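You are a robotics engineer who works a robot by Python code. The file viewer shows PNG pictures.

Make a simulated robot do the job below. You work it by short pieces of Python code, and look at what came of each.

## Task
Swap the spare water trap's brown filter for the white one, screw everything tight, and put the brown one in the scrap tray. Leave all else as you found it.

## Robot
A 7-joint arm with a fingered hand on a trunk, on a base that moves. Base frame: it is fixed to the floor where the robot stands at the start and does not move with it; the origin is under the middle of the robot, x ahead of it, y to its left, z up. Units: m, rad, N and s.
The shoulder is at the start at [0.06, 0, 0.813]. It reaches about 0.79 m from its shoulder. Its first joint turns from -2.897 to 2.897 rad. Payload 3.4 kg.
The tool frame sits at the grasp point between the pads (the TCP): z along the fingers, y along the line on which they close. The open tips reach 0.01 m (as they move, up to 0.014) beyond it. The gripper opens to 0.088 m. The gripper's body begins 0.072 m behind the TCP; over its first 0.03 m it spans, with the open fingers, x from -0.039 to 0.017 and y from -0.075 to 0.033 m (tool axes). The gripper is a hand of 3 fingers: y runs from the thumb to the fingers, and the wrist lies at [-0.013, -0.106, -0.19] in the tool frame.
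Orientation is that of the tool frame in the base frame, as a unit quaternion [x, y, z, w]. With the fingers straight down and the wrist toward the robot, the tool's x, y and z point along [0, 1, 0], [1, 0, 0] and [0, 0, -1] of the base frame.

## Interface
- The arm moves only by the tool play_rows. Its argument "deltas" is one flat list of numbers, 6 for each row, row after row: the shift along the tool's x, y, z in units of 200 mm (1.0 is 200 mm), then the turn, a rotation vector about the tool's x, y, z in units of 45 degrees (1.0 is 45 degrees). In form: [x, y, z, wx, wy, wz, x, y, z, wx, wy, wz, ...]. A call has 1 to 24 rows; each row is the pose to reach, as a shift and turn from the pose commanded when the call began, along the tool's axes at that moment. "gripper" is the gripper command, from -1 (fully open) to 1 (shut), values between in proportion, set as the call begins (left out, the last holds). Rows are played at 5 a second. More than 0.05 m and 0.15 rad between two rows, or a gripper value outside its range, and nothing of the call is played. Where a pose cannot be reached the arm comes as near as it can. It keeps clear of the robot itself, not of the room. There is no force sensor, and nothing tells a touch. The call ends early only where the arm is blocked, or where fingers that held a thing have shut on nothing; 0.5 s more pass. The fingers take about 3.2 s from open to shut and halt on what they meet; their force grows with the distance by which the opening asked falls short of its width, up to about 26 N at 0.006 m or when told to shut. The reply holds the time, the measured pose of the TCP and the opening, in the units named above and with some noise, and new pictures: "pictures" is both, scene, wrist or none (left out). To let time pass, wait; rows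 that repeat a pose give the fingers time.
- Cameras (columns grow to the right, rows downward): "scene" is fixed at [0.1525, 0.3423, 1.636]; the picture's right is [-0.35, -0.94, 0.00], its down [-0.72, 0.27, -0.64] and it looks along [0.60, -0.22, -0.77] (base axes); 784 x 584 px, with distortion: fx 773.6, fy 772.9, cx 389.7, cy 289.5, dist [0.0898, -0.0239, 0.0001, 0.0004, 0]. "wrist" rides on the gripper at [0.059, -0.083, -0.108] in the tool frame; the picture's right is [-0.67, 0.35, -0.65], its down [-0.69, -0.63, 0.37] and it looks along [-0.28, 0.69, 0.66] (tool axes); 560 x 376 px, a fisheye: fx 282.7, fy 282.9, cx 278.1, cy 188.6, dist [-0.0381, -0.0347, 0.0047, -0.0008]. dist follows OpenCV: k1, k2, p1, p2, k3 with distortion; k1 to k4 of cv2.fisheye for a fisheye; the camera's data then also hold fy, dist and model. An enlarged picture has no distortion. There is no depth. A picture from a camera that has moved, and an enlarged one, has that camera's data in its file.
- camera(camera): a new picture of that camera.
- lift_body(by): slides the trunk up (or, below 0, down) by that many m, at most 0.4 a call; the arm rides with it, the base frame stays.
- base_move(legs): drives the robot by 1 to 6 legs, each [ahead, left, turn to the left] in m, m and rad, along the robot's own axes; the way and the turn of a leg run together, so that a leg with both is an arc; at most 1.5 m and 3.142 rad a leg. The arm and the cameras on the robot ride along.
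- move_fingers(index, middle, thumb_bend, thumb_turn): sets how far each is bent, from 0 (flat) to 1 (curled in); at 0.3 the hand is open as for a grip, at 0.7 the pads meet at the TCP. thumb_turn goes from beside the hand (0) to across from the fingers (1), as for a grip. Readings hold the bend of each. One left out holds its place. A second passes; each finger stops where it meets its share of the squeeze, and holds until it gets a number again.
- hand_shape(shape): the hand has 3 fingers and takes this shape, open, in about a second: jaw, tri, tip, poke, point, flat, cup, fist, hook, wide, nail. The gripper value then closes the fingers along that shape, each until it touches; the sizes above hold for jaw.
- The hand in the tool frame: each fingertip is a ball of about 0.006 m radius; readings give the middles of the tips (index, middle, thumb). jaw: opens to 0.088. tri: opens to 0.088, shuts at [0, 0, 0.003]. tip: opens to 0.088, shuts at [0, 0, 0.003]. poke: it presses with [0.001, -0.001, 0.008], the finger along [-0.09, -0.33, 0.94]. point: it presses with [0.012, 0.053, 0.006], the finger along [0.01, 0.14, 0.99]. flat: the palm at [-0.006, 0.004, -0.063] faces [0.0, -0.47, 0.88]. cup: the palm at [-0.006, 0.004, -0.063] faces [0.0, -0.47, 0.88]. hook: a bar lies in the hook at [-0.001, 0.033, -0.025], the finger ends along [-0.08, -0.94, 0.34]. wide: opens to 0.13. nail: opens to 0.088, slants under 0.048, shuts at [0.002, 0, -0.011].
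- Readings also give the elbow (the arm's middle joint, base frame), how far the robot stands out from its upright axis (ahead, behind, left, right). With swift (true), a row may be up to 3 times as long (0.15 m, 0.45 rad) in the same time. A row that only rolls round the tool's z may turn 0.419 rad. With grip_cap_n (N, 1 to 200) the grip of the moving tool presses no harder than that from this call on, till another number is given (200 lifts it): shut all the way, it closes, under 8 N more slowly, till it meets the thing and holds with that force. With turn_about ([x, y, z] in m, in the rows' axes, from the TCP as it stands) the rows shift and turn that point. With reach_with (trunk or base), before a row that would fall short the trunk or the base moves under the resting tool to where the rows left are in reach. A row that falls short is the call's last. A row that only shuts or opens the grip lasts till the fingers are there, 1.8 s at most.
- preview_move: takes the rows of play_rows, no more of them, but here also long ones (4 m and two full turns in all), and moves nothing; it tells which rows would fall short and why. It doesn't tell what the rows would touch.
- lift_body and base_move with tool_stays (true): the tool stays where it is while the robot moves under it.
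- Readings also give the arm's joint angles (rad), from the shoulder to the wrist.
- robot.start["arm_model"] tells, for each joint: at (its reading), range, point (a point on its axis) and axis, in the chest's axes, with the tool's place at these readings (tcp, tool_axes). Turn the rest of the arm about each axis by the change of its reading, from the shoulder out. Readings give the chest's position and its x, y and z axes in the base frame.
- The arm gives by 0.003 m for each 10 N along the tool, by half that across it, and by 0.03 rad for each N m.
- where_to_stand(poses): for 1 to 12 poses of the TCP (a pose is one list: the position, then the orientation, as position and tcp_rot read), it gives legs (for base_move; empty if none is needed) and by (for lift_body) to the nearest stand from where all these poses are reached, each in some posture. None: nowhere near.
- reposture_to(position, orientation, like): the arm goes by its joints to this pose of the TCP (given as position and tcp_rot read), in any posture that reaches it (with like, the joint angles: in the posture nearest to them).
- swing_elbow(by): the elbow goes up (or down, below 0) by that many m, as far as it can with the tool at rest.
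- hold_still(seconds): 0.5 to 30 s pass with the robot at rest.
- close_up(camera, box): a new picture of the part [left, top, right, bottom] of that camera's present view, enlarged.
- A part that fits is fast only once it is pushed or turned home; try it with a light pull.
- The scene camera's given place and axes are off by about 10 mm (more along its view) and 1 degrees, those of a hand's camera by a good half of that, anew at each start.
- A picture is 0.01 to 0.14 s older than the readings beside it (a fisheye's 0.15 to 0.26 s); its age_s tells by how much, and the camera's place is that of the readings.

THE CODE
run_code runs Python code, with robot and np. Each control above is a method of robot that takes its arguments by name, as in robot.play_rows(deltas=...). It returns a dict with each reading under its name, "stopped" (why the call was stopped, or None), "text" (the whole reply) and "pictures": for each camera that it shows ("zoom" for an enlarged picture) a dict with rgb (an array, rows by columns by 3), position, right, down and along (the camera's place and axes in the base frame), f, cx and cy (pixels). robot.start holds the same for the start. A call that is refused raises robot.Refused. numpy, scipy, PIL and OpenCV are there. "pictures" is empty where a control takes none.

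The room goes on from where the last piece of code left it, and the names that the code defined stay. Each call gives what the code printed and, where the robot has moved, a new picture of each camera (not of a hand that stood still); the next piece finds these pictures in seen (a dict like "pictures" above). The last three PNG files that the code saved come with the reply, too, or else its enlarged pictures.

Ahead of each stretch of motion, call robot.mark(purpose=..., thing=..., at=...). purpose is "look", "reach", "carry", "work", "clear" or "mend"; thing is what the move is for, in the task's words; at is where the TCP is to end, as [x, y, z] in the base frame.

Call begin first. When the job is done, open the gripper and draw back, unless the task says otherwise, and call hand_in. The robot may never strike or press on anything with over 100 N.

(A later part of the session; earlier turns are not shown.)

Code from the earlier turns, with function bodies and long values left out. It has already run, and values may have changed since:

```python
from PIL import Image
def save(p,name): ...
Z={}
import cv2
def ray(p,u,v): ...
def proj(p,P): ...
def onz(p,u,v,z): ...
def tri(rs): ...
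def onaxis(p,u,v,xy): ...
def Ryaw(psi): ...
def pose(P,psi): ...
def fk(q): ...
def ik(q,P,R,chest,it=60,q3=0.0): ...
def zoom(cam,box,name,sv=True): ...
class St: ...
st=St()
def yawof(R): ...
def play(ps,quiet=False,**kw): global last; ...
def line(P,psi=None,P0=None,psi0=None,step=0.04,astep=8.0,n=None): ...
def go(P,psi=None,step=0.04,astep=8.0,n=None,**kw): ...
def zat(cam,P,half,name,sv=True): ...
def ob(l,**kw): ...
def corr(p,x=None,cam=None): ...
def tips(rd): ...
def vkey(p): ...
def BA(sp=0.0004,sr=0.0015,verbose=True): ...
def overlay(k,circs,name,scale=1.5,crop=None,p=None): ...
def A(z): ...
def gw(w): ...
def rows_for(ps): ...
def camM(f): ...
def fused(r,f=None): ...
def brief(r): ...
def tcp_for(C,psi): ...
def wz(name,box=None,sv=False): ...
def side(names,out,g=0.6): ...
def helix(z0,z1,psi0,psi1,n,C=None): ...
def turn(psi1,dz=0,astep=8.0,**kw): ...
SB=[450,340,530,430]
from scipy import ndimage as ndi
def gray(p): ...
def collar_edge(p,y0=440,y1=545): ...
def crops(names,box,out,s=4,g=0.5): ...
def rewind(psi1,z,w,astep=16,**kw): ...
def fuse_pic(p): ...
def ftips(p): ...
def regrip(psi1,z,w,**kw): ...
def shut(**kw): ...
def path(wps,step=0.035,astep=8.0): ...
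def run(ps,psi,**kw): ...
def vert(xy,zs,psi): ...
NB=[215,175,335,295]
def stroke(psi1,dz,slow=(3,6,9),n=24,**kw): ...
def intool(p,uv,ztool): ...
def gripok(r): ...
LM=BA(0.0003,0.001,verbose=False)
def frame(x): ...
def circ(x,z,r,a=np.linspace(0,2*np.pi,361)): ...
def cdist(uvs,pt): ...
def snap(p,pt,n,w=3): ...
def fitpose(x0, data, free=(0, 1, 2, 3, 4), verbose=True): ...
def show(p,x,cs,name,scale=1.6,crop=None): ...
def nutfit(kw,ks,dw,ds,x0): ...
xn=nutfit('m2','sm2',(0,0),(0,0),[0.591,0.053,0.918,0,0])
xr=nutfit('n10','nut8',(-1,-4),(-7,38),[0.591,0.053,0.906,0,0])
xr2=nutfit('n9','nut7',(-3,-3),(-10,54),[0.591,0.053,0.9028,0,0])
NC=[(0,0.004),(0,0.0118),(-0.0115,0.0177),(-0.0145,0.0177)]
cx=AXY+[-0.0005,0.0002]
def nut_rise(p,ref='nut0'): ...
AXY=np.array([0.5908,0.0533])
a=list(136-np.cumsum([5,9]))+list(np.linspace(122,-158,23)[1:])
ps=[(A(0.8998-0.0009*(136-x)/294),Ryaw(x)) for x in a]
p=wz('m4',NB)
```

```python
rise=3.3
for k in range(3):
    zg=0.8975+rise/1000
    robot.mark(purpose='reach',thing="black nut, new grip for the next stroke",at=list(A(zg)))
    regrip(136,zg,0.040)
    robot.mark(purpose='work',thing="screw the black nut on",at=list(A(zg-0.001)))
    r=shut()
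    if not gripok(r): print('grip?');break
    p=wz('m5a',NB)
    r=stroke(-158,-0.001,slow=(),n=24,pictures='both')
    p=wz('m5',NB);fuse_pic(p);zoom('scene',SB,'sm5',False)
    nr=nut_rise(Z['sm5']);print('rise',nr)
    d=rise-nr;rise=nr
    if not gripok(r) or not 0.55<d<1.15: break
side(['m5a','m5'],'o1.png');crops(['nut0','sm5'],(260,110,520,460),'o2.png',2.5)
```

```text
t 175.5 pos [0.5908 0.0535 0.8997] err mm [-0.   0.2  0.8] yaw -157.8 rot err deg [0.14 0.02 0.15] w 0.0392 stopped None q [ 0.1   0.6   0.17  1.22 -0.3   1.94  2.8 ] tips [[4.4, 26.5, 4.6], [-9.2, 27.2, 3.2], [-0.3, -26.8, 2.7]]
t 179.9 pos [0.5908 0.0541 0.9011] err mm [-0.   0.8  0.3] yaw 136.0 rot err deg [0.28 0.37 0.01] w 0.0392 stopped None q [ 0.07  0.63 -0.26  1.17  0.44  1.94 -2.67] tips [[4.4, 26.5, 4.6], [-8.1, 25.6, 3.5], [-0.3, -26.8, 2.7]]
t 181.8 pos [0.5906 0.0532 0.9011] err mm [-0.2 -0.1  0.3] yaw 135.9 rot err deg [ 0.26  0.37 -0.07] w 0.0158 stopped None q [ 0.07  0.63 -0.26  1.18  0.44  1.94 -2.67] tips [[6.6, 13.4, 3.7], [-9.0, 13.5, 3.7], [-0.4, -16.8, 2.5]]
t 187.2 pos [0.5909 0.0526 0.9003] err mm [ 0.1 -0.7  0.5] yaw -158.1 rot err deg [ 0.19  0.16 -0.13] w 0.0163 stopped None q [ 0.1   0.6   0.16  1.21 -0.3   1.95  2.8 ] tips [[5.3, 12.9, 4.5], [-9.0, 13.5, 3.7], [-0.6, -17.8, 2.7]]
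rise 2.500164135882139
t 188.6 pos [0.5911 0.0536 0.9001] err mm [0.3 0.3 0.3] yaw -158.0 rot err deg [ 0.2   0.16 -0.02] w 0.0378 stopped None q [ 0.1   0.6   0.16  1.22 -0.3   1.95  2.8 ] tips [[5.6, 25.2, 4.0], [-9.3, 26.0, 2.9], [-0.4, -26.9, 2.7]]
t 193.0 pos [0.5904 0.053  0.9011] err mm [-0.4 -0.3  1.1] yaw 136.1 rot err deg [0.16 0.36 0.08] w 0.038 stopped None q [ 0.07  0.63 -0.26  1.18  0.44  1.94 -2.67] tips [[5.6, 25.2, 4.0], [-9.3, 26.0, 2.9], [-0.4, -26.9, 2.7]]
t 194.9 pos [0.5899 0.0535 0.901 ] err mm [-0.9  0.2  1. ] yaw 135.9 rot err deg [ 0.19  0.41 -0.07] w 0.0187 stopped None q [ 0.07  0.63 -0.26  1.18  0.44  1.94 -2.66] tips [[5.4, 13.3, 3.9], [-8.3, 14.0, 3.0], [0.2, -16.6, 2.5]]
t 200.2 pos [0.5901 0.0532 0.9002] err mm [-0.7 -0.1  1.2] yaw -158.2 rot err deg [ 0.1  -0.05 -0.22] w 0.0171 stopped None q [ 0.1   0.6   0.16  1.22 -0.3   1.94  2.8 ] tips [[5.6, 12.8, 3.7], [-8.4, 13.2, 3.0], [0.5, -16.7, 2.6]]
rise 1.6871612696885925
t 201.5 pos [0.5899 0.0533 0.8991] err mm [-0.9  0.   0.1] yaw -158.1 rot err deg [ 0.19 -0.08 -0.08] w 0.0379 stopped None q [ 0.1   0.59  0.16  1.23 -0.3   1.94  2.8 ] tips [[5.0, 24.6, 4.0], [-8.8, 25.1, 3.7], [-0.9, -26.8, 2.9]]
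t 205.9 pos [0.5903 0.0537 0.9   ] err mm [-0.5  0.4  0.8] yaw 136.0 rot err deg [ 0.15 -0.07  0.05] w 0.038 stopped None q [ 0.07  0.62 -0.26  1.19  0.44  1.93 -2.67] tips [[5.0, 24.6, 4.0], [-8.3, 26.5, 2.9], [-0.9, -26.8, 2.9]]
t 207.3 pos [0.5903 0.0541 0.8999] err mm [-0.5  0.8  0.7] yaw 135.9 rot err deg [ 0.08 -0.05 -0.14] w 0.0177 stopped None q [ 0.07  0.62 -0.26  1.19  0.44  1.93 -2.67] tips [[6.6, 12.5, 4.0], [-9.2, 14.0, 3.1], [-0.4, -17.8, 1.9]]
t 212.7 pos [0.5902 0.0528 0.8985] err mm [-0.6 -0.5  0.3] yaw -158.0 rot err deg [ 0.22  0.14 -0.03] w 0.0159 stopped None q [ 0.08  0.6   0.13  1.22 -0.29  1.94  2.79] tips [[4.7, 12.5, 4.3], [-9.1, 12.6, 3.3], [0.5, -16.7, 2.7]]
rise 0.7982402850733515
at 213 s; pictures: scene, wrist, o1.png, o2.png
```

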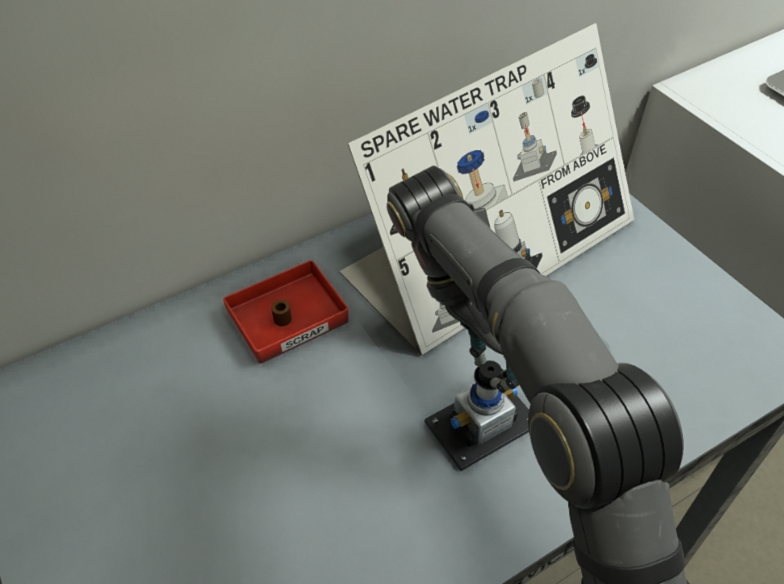

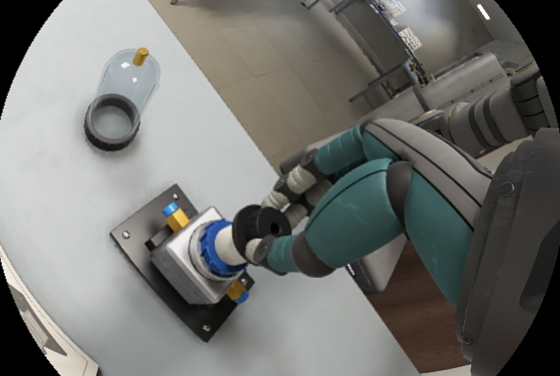

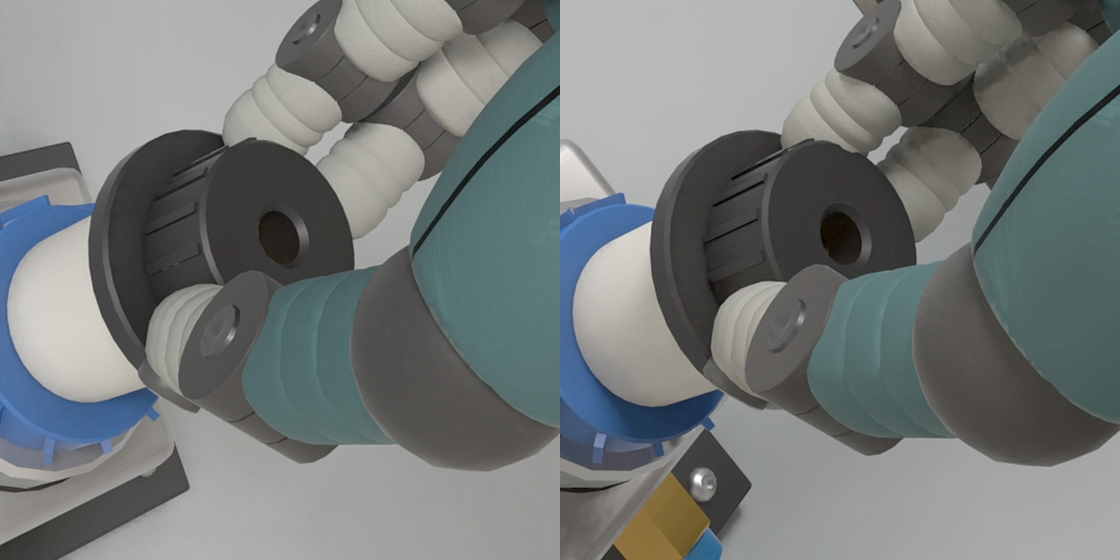

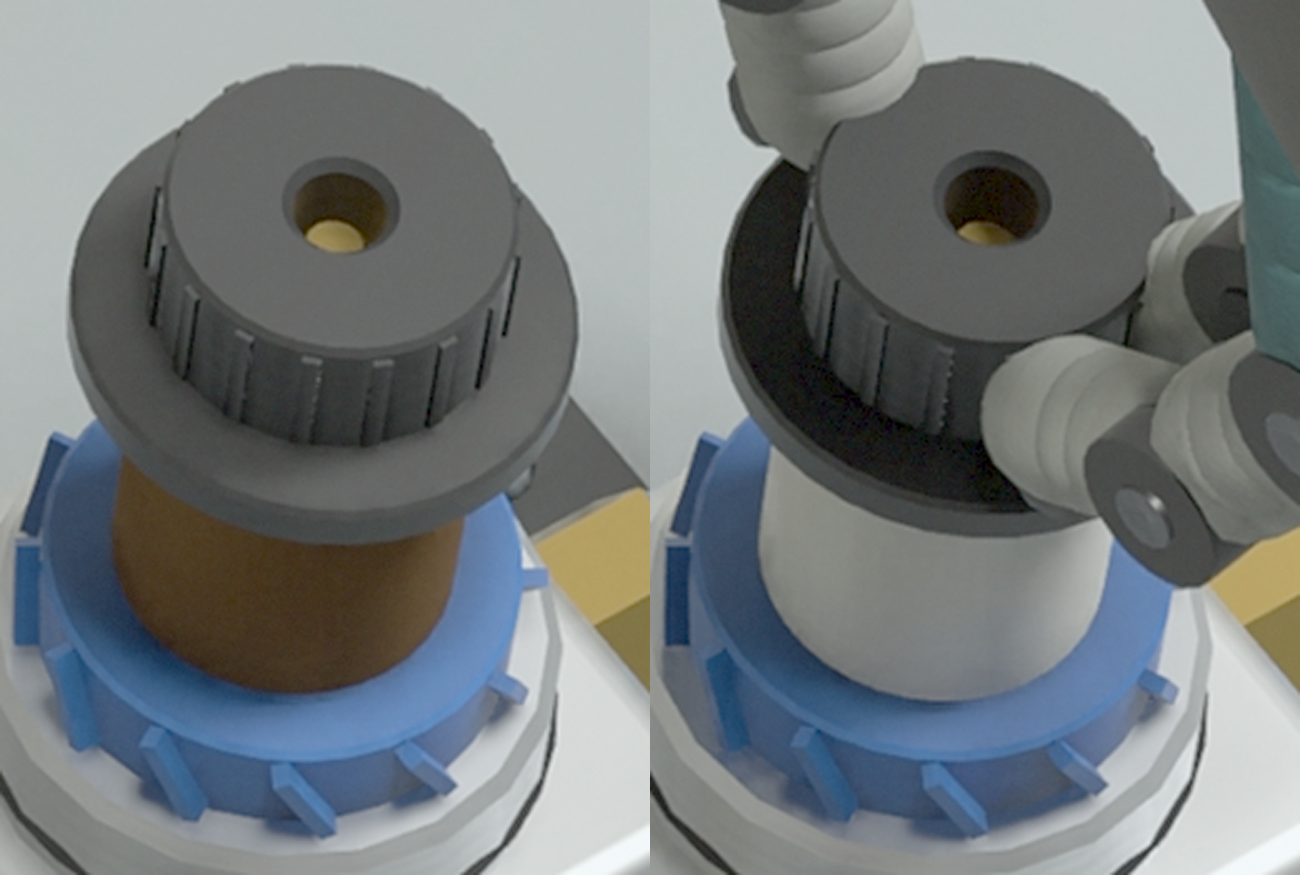

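```python
st.P=st.P+np.array([-0.0004,0.0002,0.0005])
zg=0.8983
robot.mark(purpose='reach',thing="black nut, new grip for the next stroke",at=list(A(zg)))
regrip(136,zg,0.040)
robot.mark(purpose='work',thing="screw the black nut tight",at=list(A(zg-0.001)))
r=shut();p=wz('m6a',NB);fuse_pic(p)
a=list(np.linspace(136,-128,21)[1:])+[-139,-147,-153,-158]
r=run([(A(zg-0.001*(136-x)/294),Ryaw(x)) for x in a],-158,pictures='both')
p=wz('m6',NB);fuse_pic(p);zoom('scene',SB,'sm6',False);print('rise',nut_rise(Z['sm6']))
side(['m6a','m6'],'o1.png');crops(['nut0','sm6'],(260,110,520,460),'o2.png',2.5)
```

```text
t 214.1 pos [0.5904 0.0532 0.8988] err mm [-0.  -0.3  0.1] yaw -158.0 rot err deg [0.2  0.12 0.01] w 0.0389 stopped None q [ 0.08  0.6   0.13  1.22 -0.29  1.94  2.79] tips [[5.3, 25.9, 3.0], [-9.7, 26.3, 3.2], [0.2, -26.9, 2.7]]
t 218.8 pos [0.5911 0.0528 0.8986] err mm [ 0.3 -0.5  0.3] yaw 136.0 rot err deg [ 0.2   0.22 -0.03] w 0.0392 stopped None q [ 0.06  0.63 -0.28  1.18  0.45  1.94 -2.68] tips [[5.3, 25.9, 3.0], [-9.7, 26.3, 3.2], [0.2, -26.9, 2.7]]
t 220.2 pos [0.5909 0.0535 0.8981] err mm [ 0.1  0.2 -0.2] yaw 136.0 rot err deg [ 0.24  0.31 -0.  ] w 0.0188 stopped None q [ 0.06  0.63 -0.28  1.18  0.45  1.94 -2.68] tips [[5.8, 15.3, 2.9], [-8.6, 15.5, 2.3], [0.0, -16.7, 1.7]]
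t 225.5 pos [0.5911 0.0535 0.8969] err mm [ 0.3  0.2 -0.4] yaw -158.0 rot err deg [0.2  0.26 0.03] w 0.0175 stopped None q [ 0.09  0.6   0.14  1.22 -0.29  1.94  2.79] tips [[5.8, 15.3, 2.9], [-9.3, 13.9, 2.7], [-1.3, -16.1, 3.1]]
rise 0.0005628069223737311
at 226 s; pictures: scene, wrist, o1.png, o2.png
```

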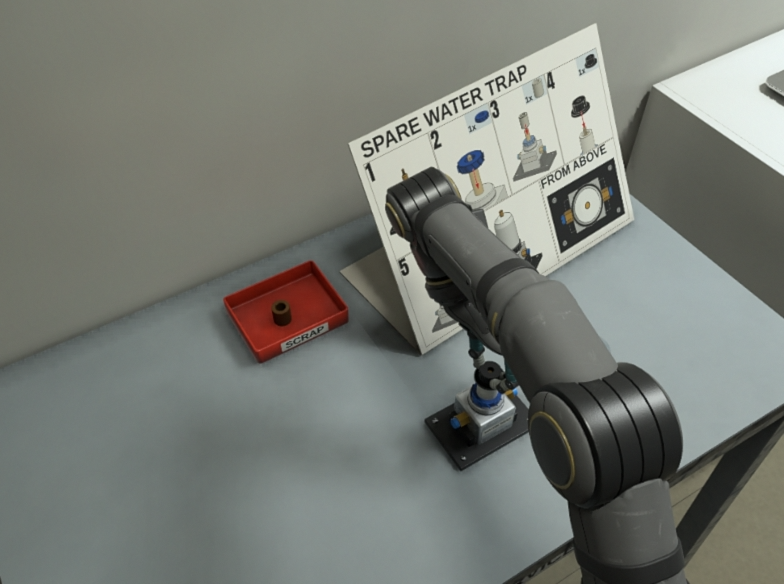

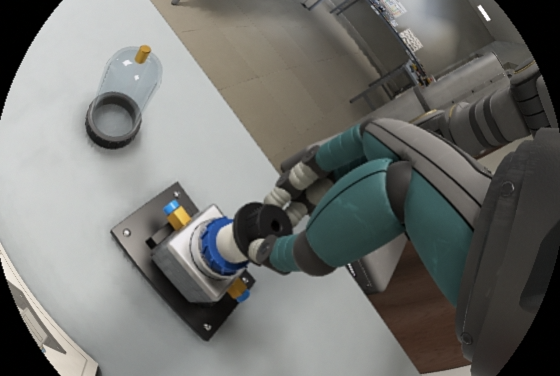

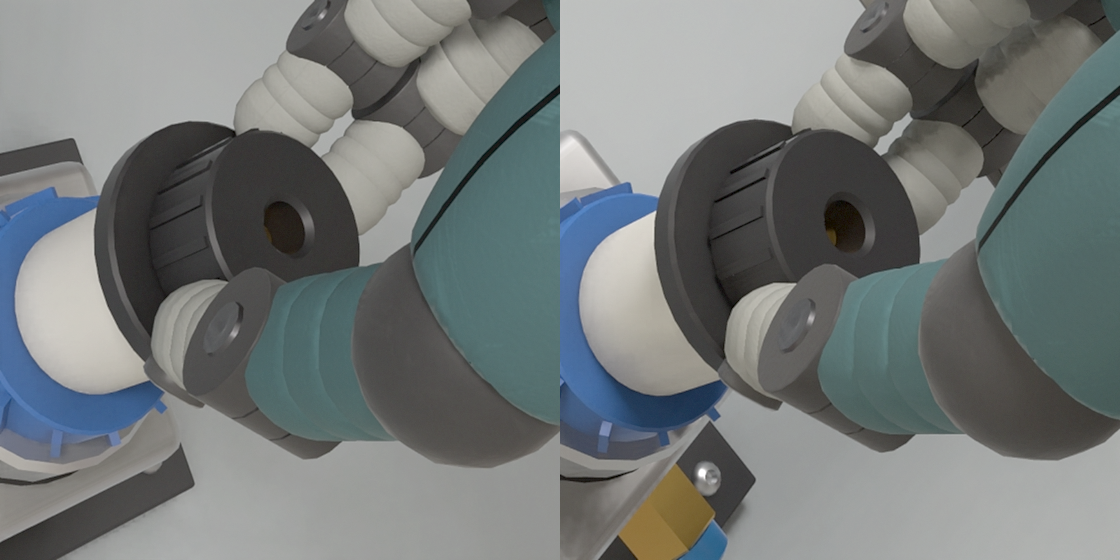

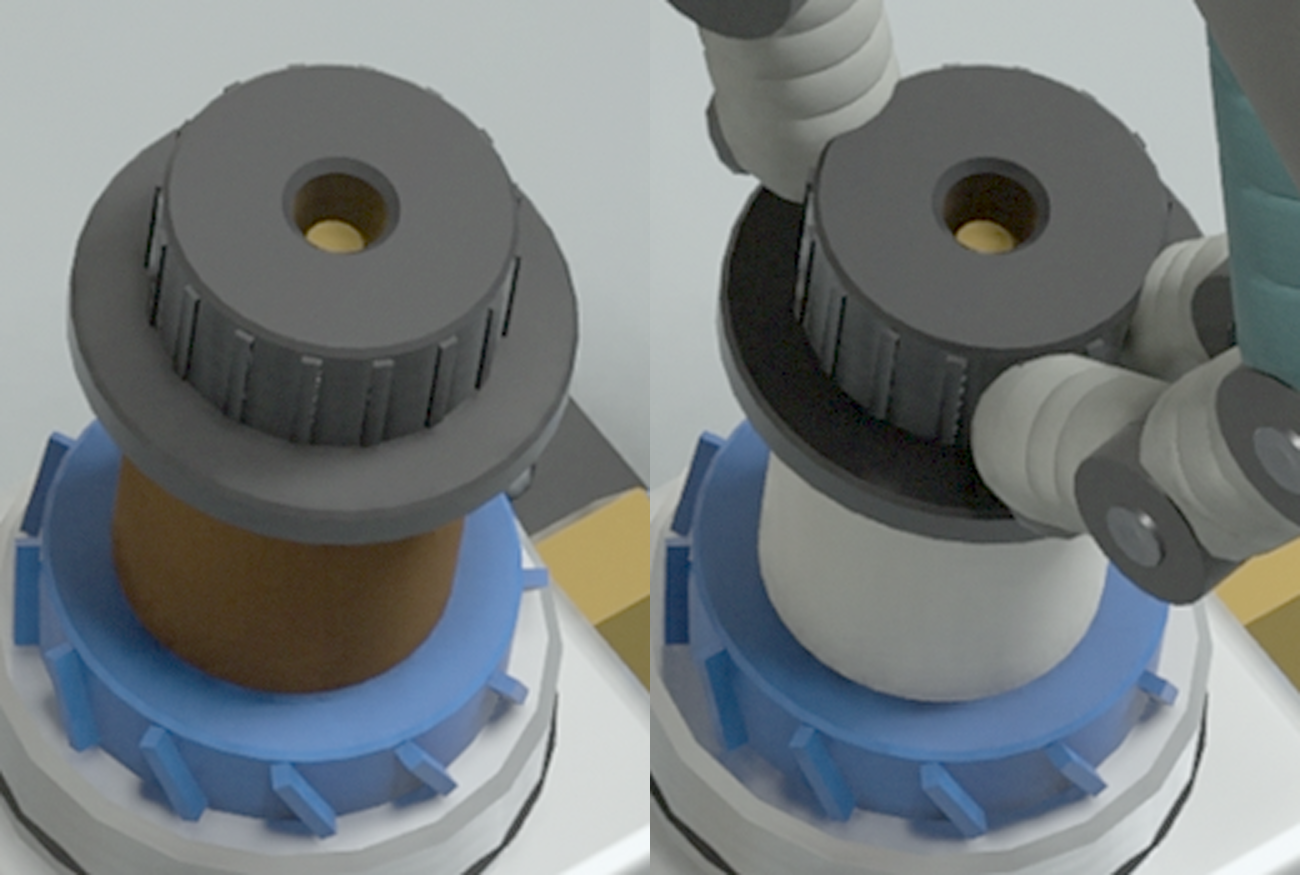

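```python
def strip(p,R,z0,z1,a0,a1,C=None):
    C=LM['nut'][:2] if C is None else C
    p=corr(p);a=np.radians(np.arange(a0,a1,0.25));zs=np.linspace(z1,z0,30)
    P=np.array([[[C[0]+R*np.cos(t),C[1]+R*np.sin(t),z] for t in a] for z in zs]).reshape(-1,3)
    uv=proj(p,P);return ndi.map_coordinates(gray(p),[uv[:,1],uv[:,0]],order=1).reshape(len(zs),-1)
def strips(names,args,out):
    S_=[strip(Z[n],*args) for n in names]
    S_=[np.log(s+5) for s in S_];S_=[s-ndi.gaussian_filter1d(s,25,axis=1) for s in S_]
    im=np.vstack([np.vstack([np.clip(128+s/s.std()*40,0,255),np.zeros((2,s.shape[1]))]) for s in S_]).astype(np.uint8)
    Image.fromarray(cv2.resize(im,None,fx=3,fy=3)).save(out)
ps=[(A(st.P[2]),Ryaw(x)) for x in(-161,-164,-167)]
t=robot.preview_move(deltas=rows_for(ps))['text'];print(t)
if t.startswith('every'):
    r=run(ps,-167,grip_cap_n=16,pictures='both')
    p=wz('m7',NB);fuse_pic(p);zoom('scene',SB,'sm7',False);print('rise',nut_rise(Z['sm7']))
    side(['m6','m7'],'o1.png');crops(['sm6','sm7'],(260,110,520,460),'o2.png',2.5)
    strips(['nut0','sm6','sm7'],(0.0124,0.8895,0.8985,70,170),'o3.png')
```

```text
every row is in reach
fingertips at the last pose, as now bent (base frame): [[0.577, 0.045, 0.894], [0.575, 0.059, 0.894], [0.606, 0.058, 0.894]]
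t 226.5 pos [0.592  0.0534 0.897 ] err mm [ 1.2  0.1 -0.3] yaw -166.8 rot err deg [0.18 0.19 0.24] w 0.0172 stopped None q [ 0.1   0.64  0.12  1.16 -0.21  1.98  2.91] tips [[6.4, 14.5, 2.7], [-9.3, 13.9, 2.7], [-0.6, -15.1, 1.7]]
rise -0.013719740085702464
at 227 s; pictures: scene, wrist, o1.png, o2.png, o3.png
```

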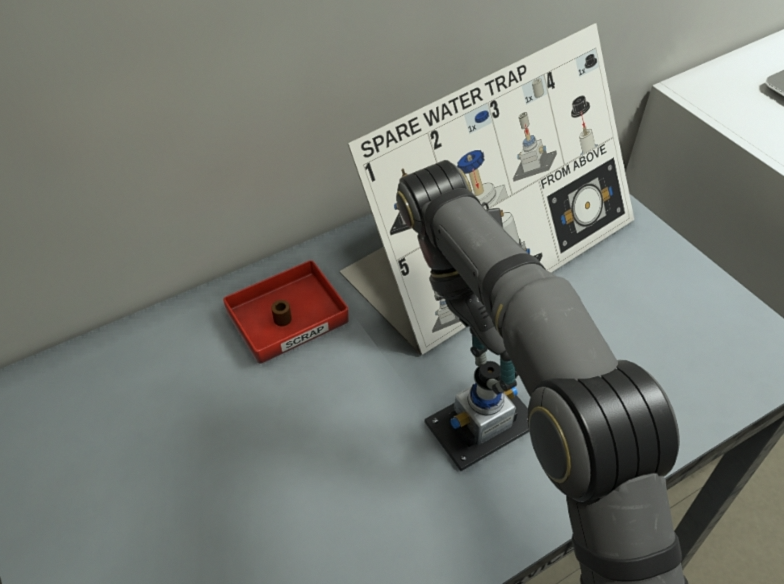

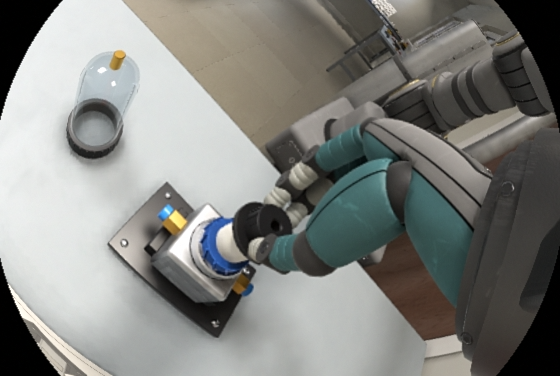

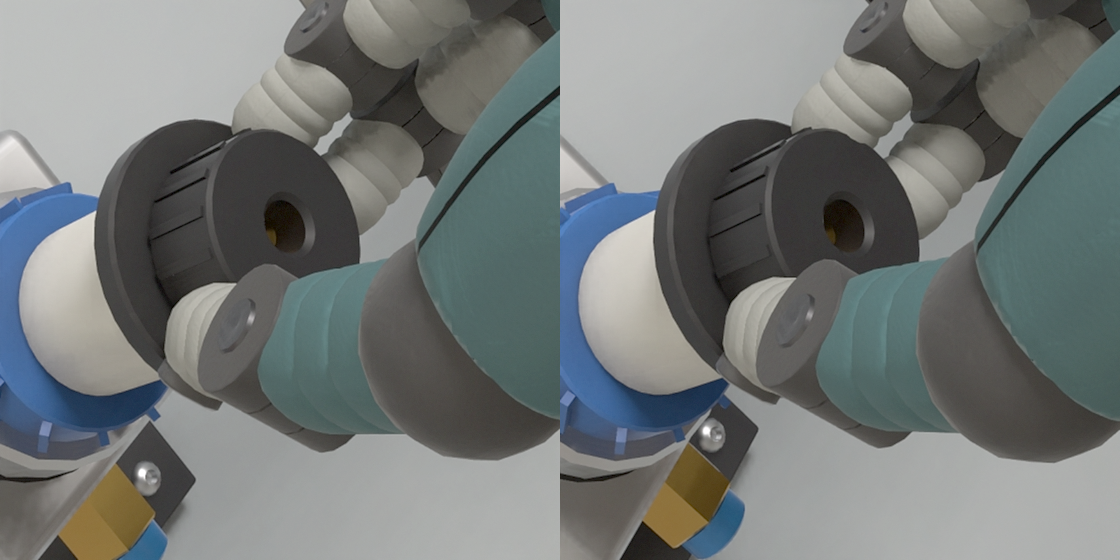

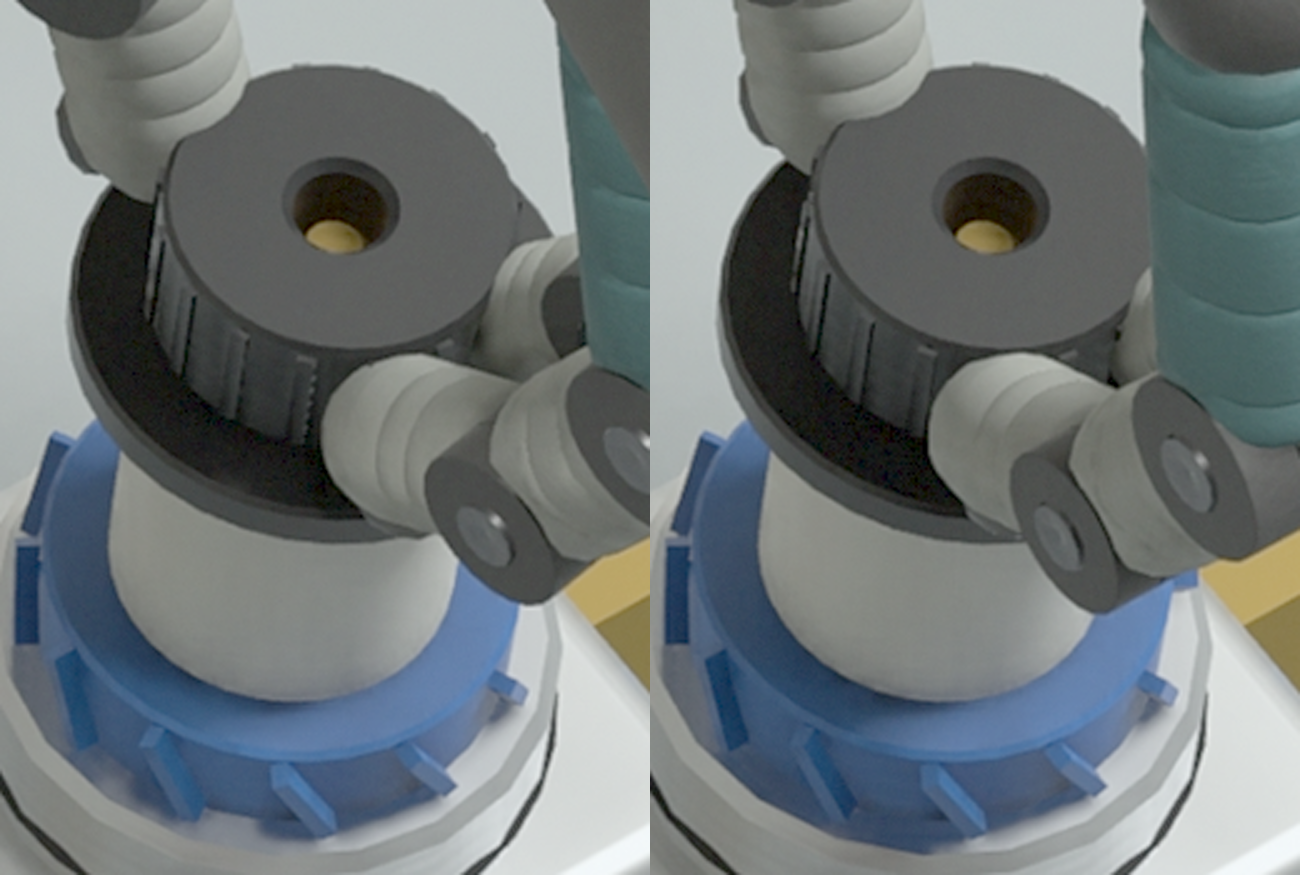

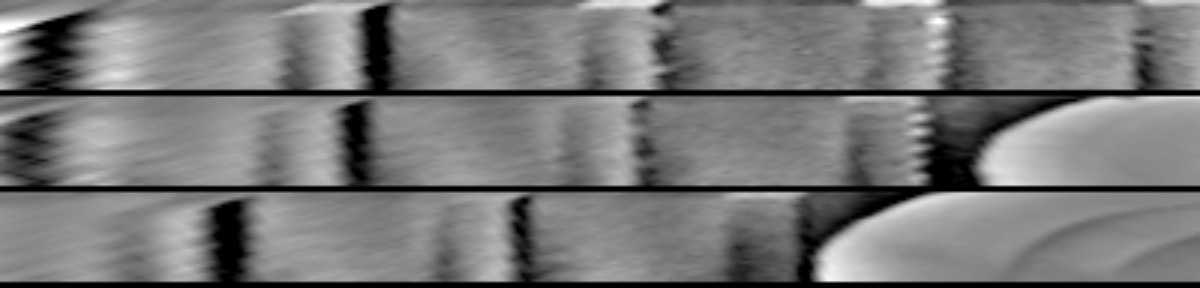

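```python
OFF=np.array([-0.0005,0,0]);zg=0.8973
robot.mark(purpose='reach',thing="black nut, new grip to tighten",at=list(A(zg)))
regrip(100,zg,0.040)
zoom('scene',SB,'sm8',False)
robot.mark(purpose='work',thing="screw the black nut tight",at=list(A(zg)))
r=shut(grip_cap_n=18);p=wz('m9',NB);zoom('scene',SB,'sm9',False)
r=run([(tcp_for(A(zg),x),Ryaw(x)) for x in(95,90,85)],85,pictures='both')
p=wz('m10',NB);zoom('scene',SB,'sm10',False);print('rise',nut_rise(Z['sm10']))
side(['m9','m10'],'o1.png');crops(['sm9','sm10'],(260,110,520,460),'o2.png',2.5)
strips(['nut0','sm8','sm9','sm10'],(0.0124,0.8895,0.8985,125,225),'o3.png')
```

```text
t 227.9 pos [0.5907 0.0535 0.8971] err mm [-0.1  0.2 -0.2] yaw -166.9 rot err deg [0.23 0.22 0.06] w 0.0391 stopped None q [ 0.1   0.63  0.12  1.17 -0.21  1.98  2.91] tips [[5.0, 25.8, 3.1], [-9.3, 26.0, 4.2], [0.1, -27.1, 2.7]]
t 232.0 pos [0.5902 0.0537 0.8975] err mm [-0.1  0.5  0.2] yaw 100.1 rot err deg [0.34 0.11 0.07] w 0.0397 stopped None q [ 0.06  0.47 -0.39  1.45  0.69  1.67 -2.27] tips [[5.0, 25.8, 3.1], [-9.3, 26.0, 4.2], [0.1, -27.1, 2.7]]
t 233.5 pos [0.5896 0.0535 0.8972] err mm [-0.7  0.2 -0.1] yaw 100.0 rot err deg [ 0.33  0.17 -0.04] w 0.0195 stopped None q [ 0.06  0.47 -0.39  1.46  0.69  1.67 -2.27] tips [[4.6, 15.8, 3.1], [-9.2, 15.2, 3.3], [0.1, -15.1, 1.9]]
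t 234.7 pos [0.589  0.0532 0.8971] err mm [-1.3 -0.2 -0.2] yaw 85.2 rot err deg [0.39 0.25 0.24] w 0.0182 stopped None q [ 0.04  0.38 -0.42  1.59  0.75  1.52 -2.1 ] tips [[4.5, 15.0, 2.8], [-9.2, 15.2, 3.3], [-2.2, -14.6, 2.1]]
rise -0.012424390744649093
at 235 s; pictures: scene, wrist, o1.png, o2.png, o3.png
```

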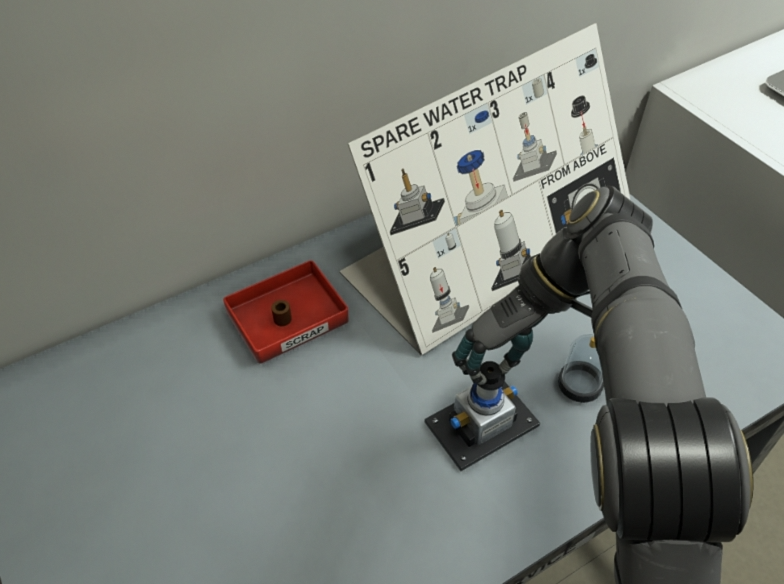

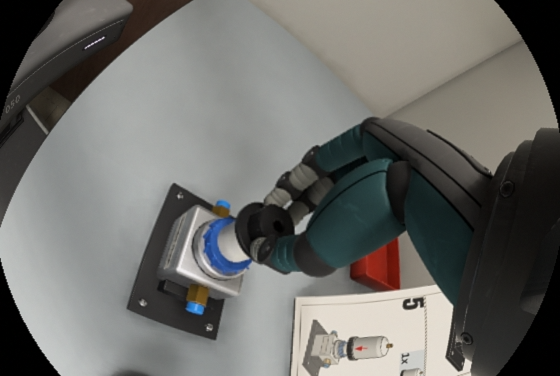

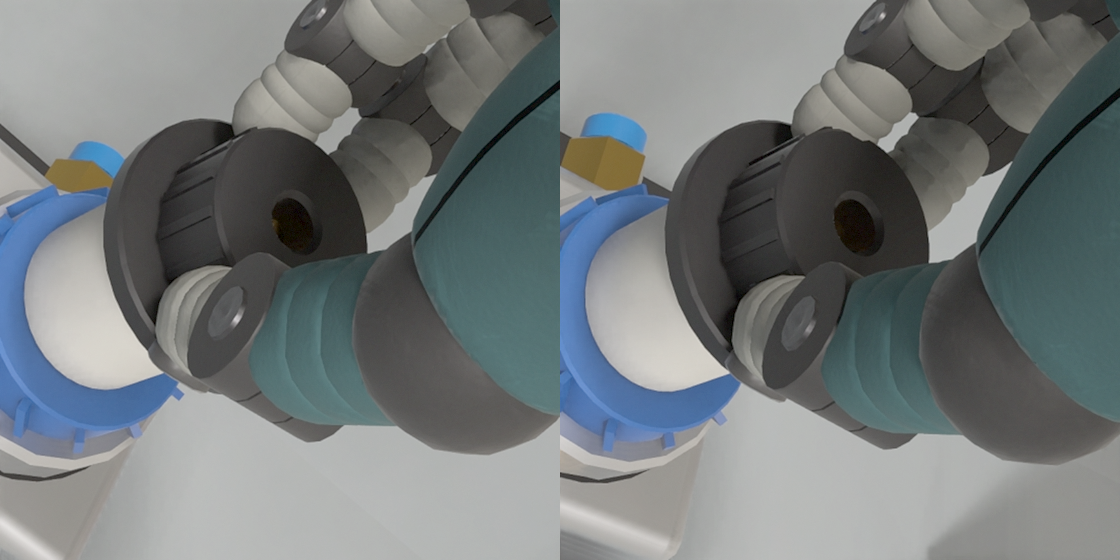

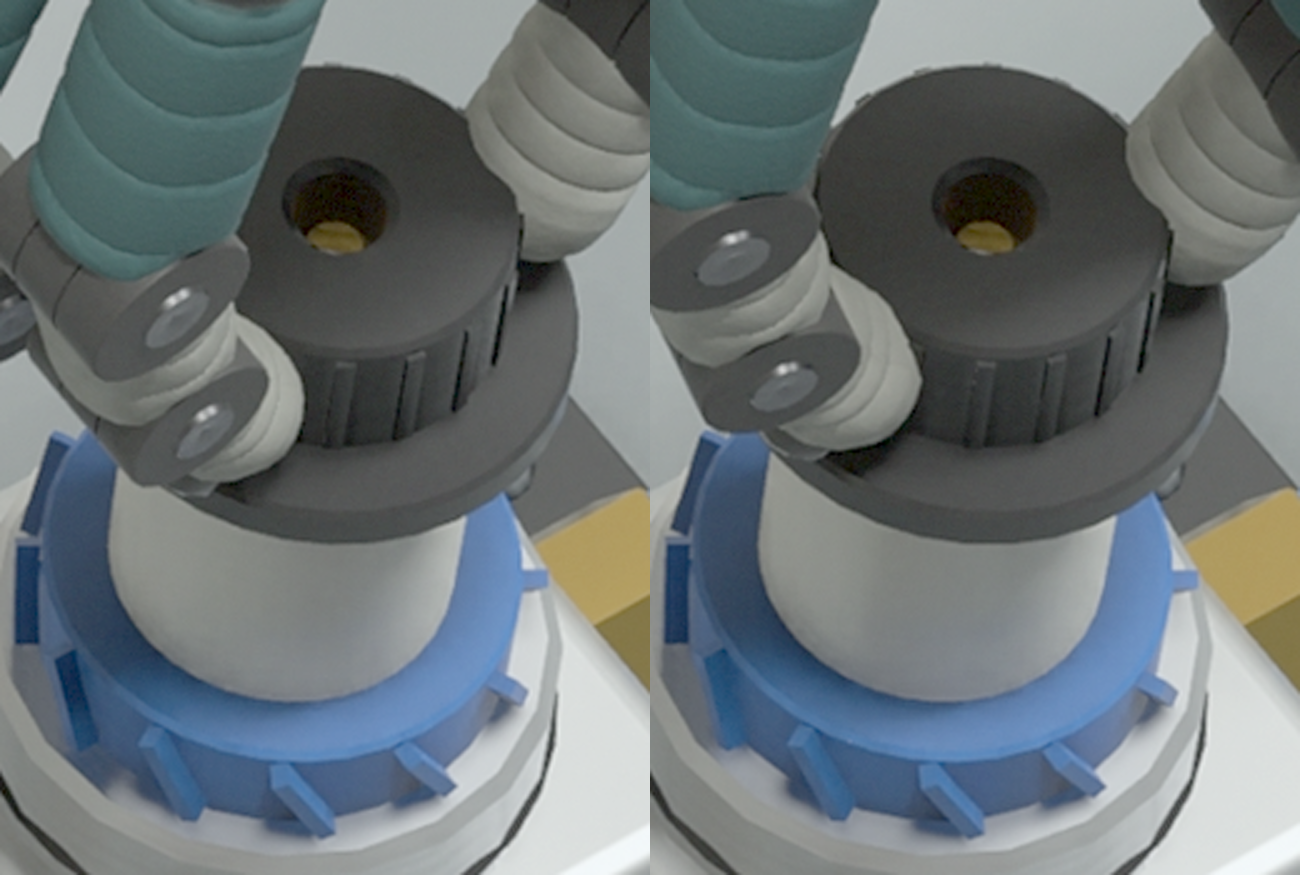

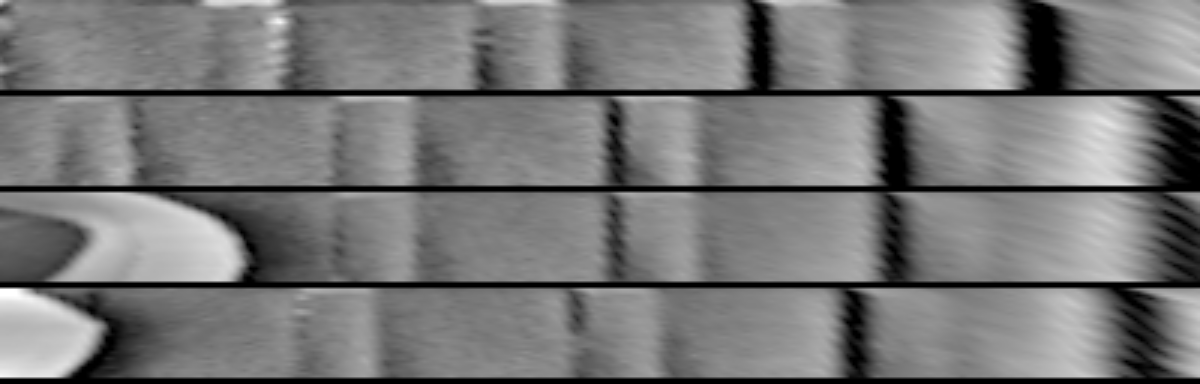

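```python
r=run([(tcp_for(A(zg),x),Ryaw(x)) for x in(80,75)],75,pictures='both')
p=wz('m11',NB);zoom('scene',SB,'sm11',False);print('rise',nut_rise(Z['sm11']))
side(['m10','m11'],'o1.png')
strips(['nut0','sm9','sm10','sm11'],(0.0124,0.8895,0.8985,125,225),'o3.png')
```

```text
t 235.7 pos [0.589  0.0537 0.8971] err mm [-1.3  0.3 -0.2] yaw 75.1 rot err deg [0.49 0.28 0.07] w 0.018 stopped None q [ 0.02  0.31 -0.44  1.68  0.78  1.4  -1.98] tips [[4.5, 15.0, 2.8], [-9.2, 15.2, 3.3], [-1.3, -14.4, 1.7]]
rise -0.06511244519473283
at 236 s; pictures: scene, wrist, o1.png, o3.png
```

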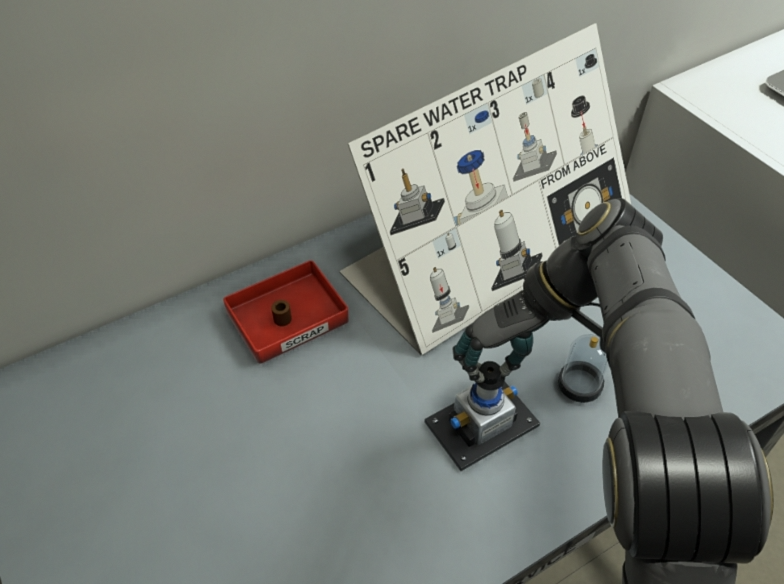

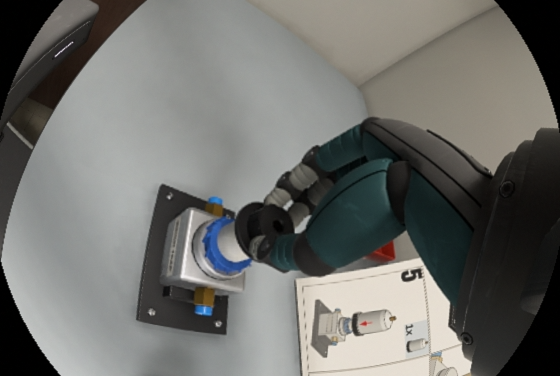

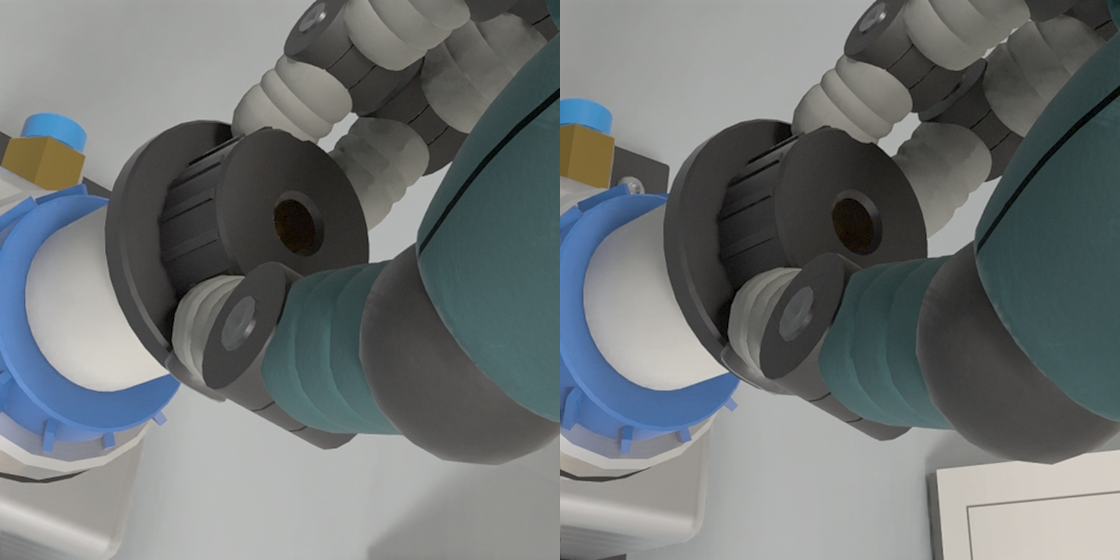

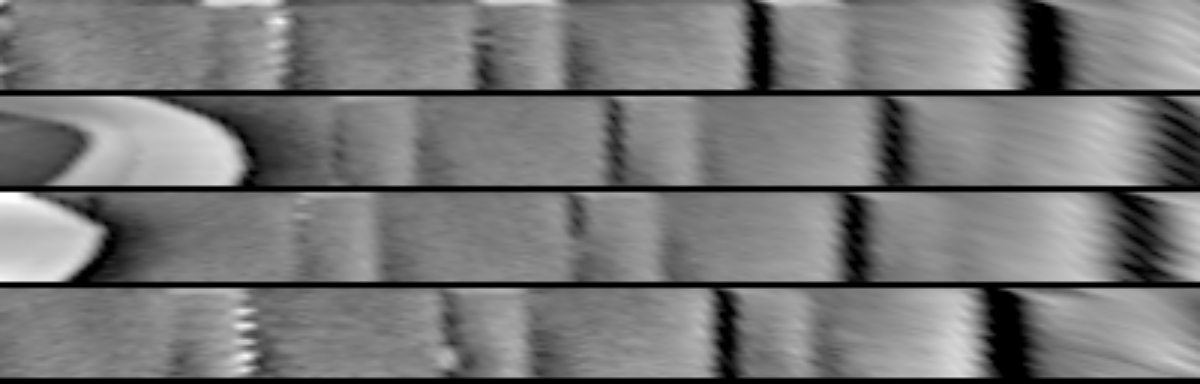

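```python
def edge_y(p,xs,y0,y1,ch=None,sign=1):
    im=np.asarray(p['rgb']).astype(float);g=im.mean(2) if ch is None else im[:,:,0]-im[:,:,2]
    out=[]
    for x in xs:
        c=g[y0:y1,x];d=sign*ndi.gaussian_filter1d(c,1.0,order=1);i=int(np.argmax(d[3:-3]))+3;w=np.clip(d[i-3:i+4]-0.15*d[i],0,None)
        out.append(y0+(np.arange(i-3,i+4)*w).sum()/w.sum())
    return np.array(out)
for k in ['nut0','nut1','nut4','sm5','sm6','sm7','sm8','sm9','sm10','sm11']:
    a=edge_y(Z[k],range(372,420),125,150,sign=-1)-edge_y(Z['nut0'],range(372,420),125,150,sign=-1)
    b=edge_y(Z[k],range(388,401),203,220,ch=1,sign=-1)-edge_y(Z['nut0'],range(388,401),203,220,ch=1,sign=-1)
    print(k,round(-np.median(a)/3.3,3),round(-a.mean()/3.3,3),round(-b.mean()/3.3,3))
```

```text
nut0 -0.0 -0.0 -0.0
nut1 -0.427 -0.397 -0.127
nut4 0.593 0.596 0.637
sm5 0.787 0.774 0.783
sm6 -0.024 -0.032 -0.032
sm7 -0.067 -0.069 -0.065
sm8 -0.101 -0.107 0.055
sm9 -0.119 -0.113 -0.014
sm10 -0.099 -0.125 -0.011
sm11 -0.086 -0.105 -0.045
at 236 s; pictures: none, as the robot has not moved
```

```python
r=run([(tcp_for(A(zg),x),Ryaw(x)) for x in(70,65,60)],60,pictures='both')
p=wz('m12',NB);zoom('scene',SB,'sm12',False);print('rise',nut_rise(Z['sm12']))
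side(['m11','m12'],'o1.png')
strips(['sm9','sm10','sm11','sm12'],(0.0124,0.8895,0.8985,125,225),'o3.png');crops(['sm11','sm12'],(260,110,520,460),'o2.png',2.5)
```

```text
t 236.8 pos [0.588  0.0539 0.8968] err mm [-2.4  0.4 -0.5] yaw 60.1 rot err deg [0.21 0.11 0.12] w 0.018 stopped None q [-0.01  0.2  -0.46  1.82  0.79  1.21 -1.8 ] tips [[5.6, 13.3, 2.5], [-9.2, 15.2, 3.3], [-1.9, -15.2, 2.7]]
rise -0.08245927469215164
at 237 s; pictures: scene, wrist, o1.png, o3.png, o2.png
```

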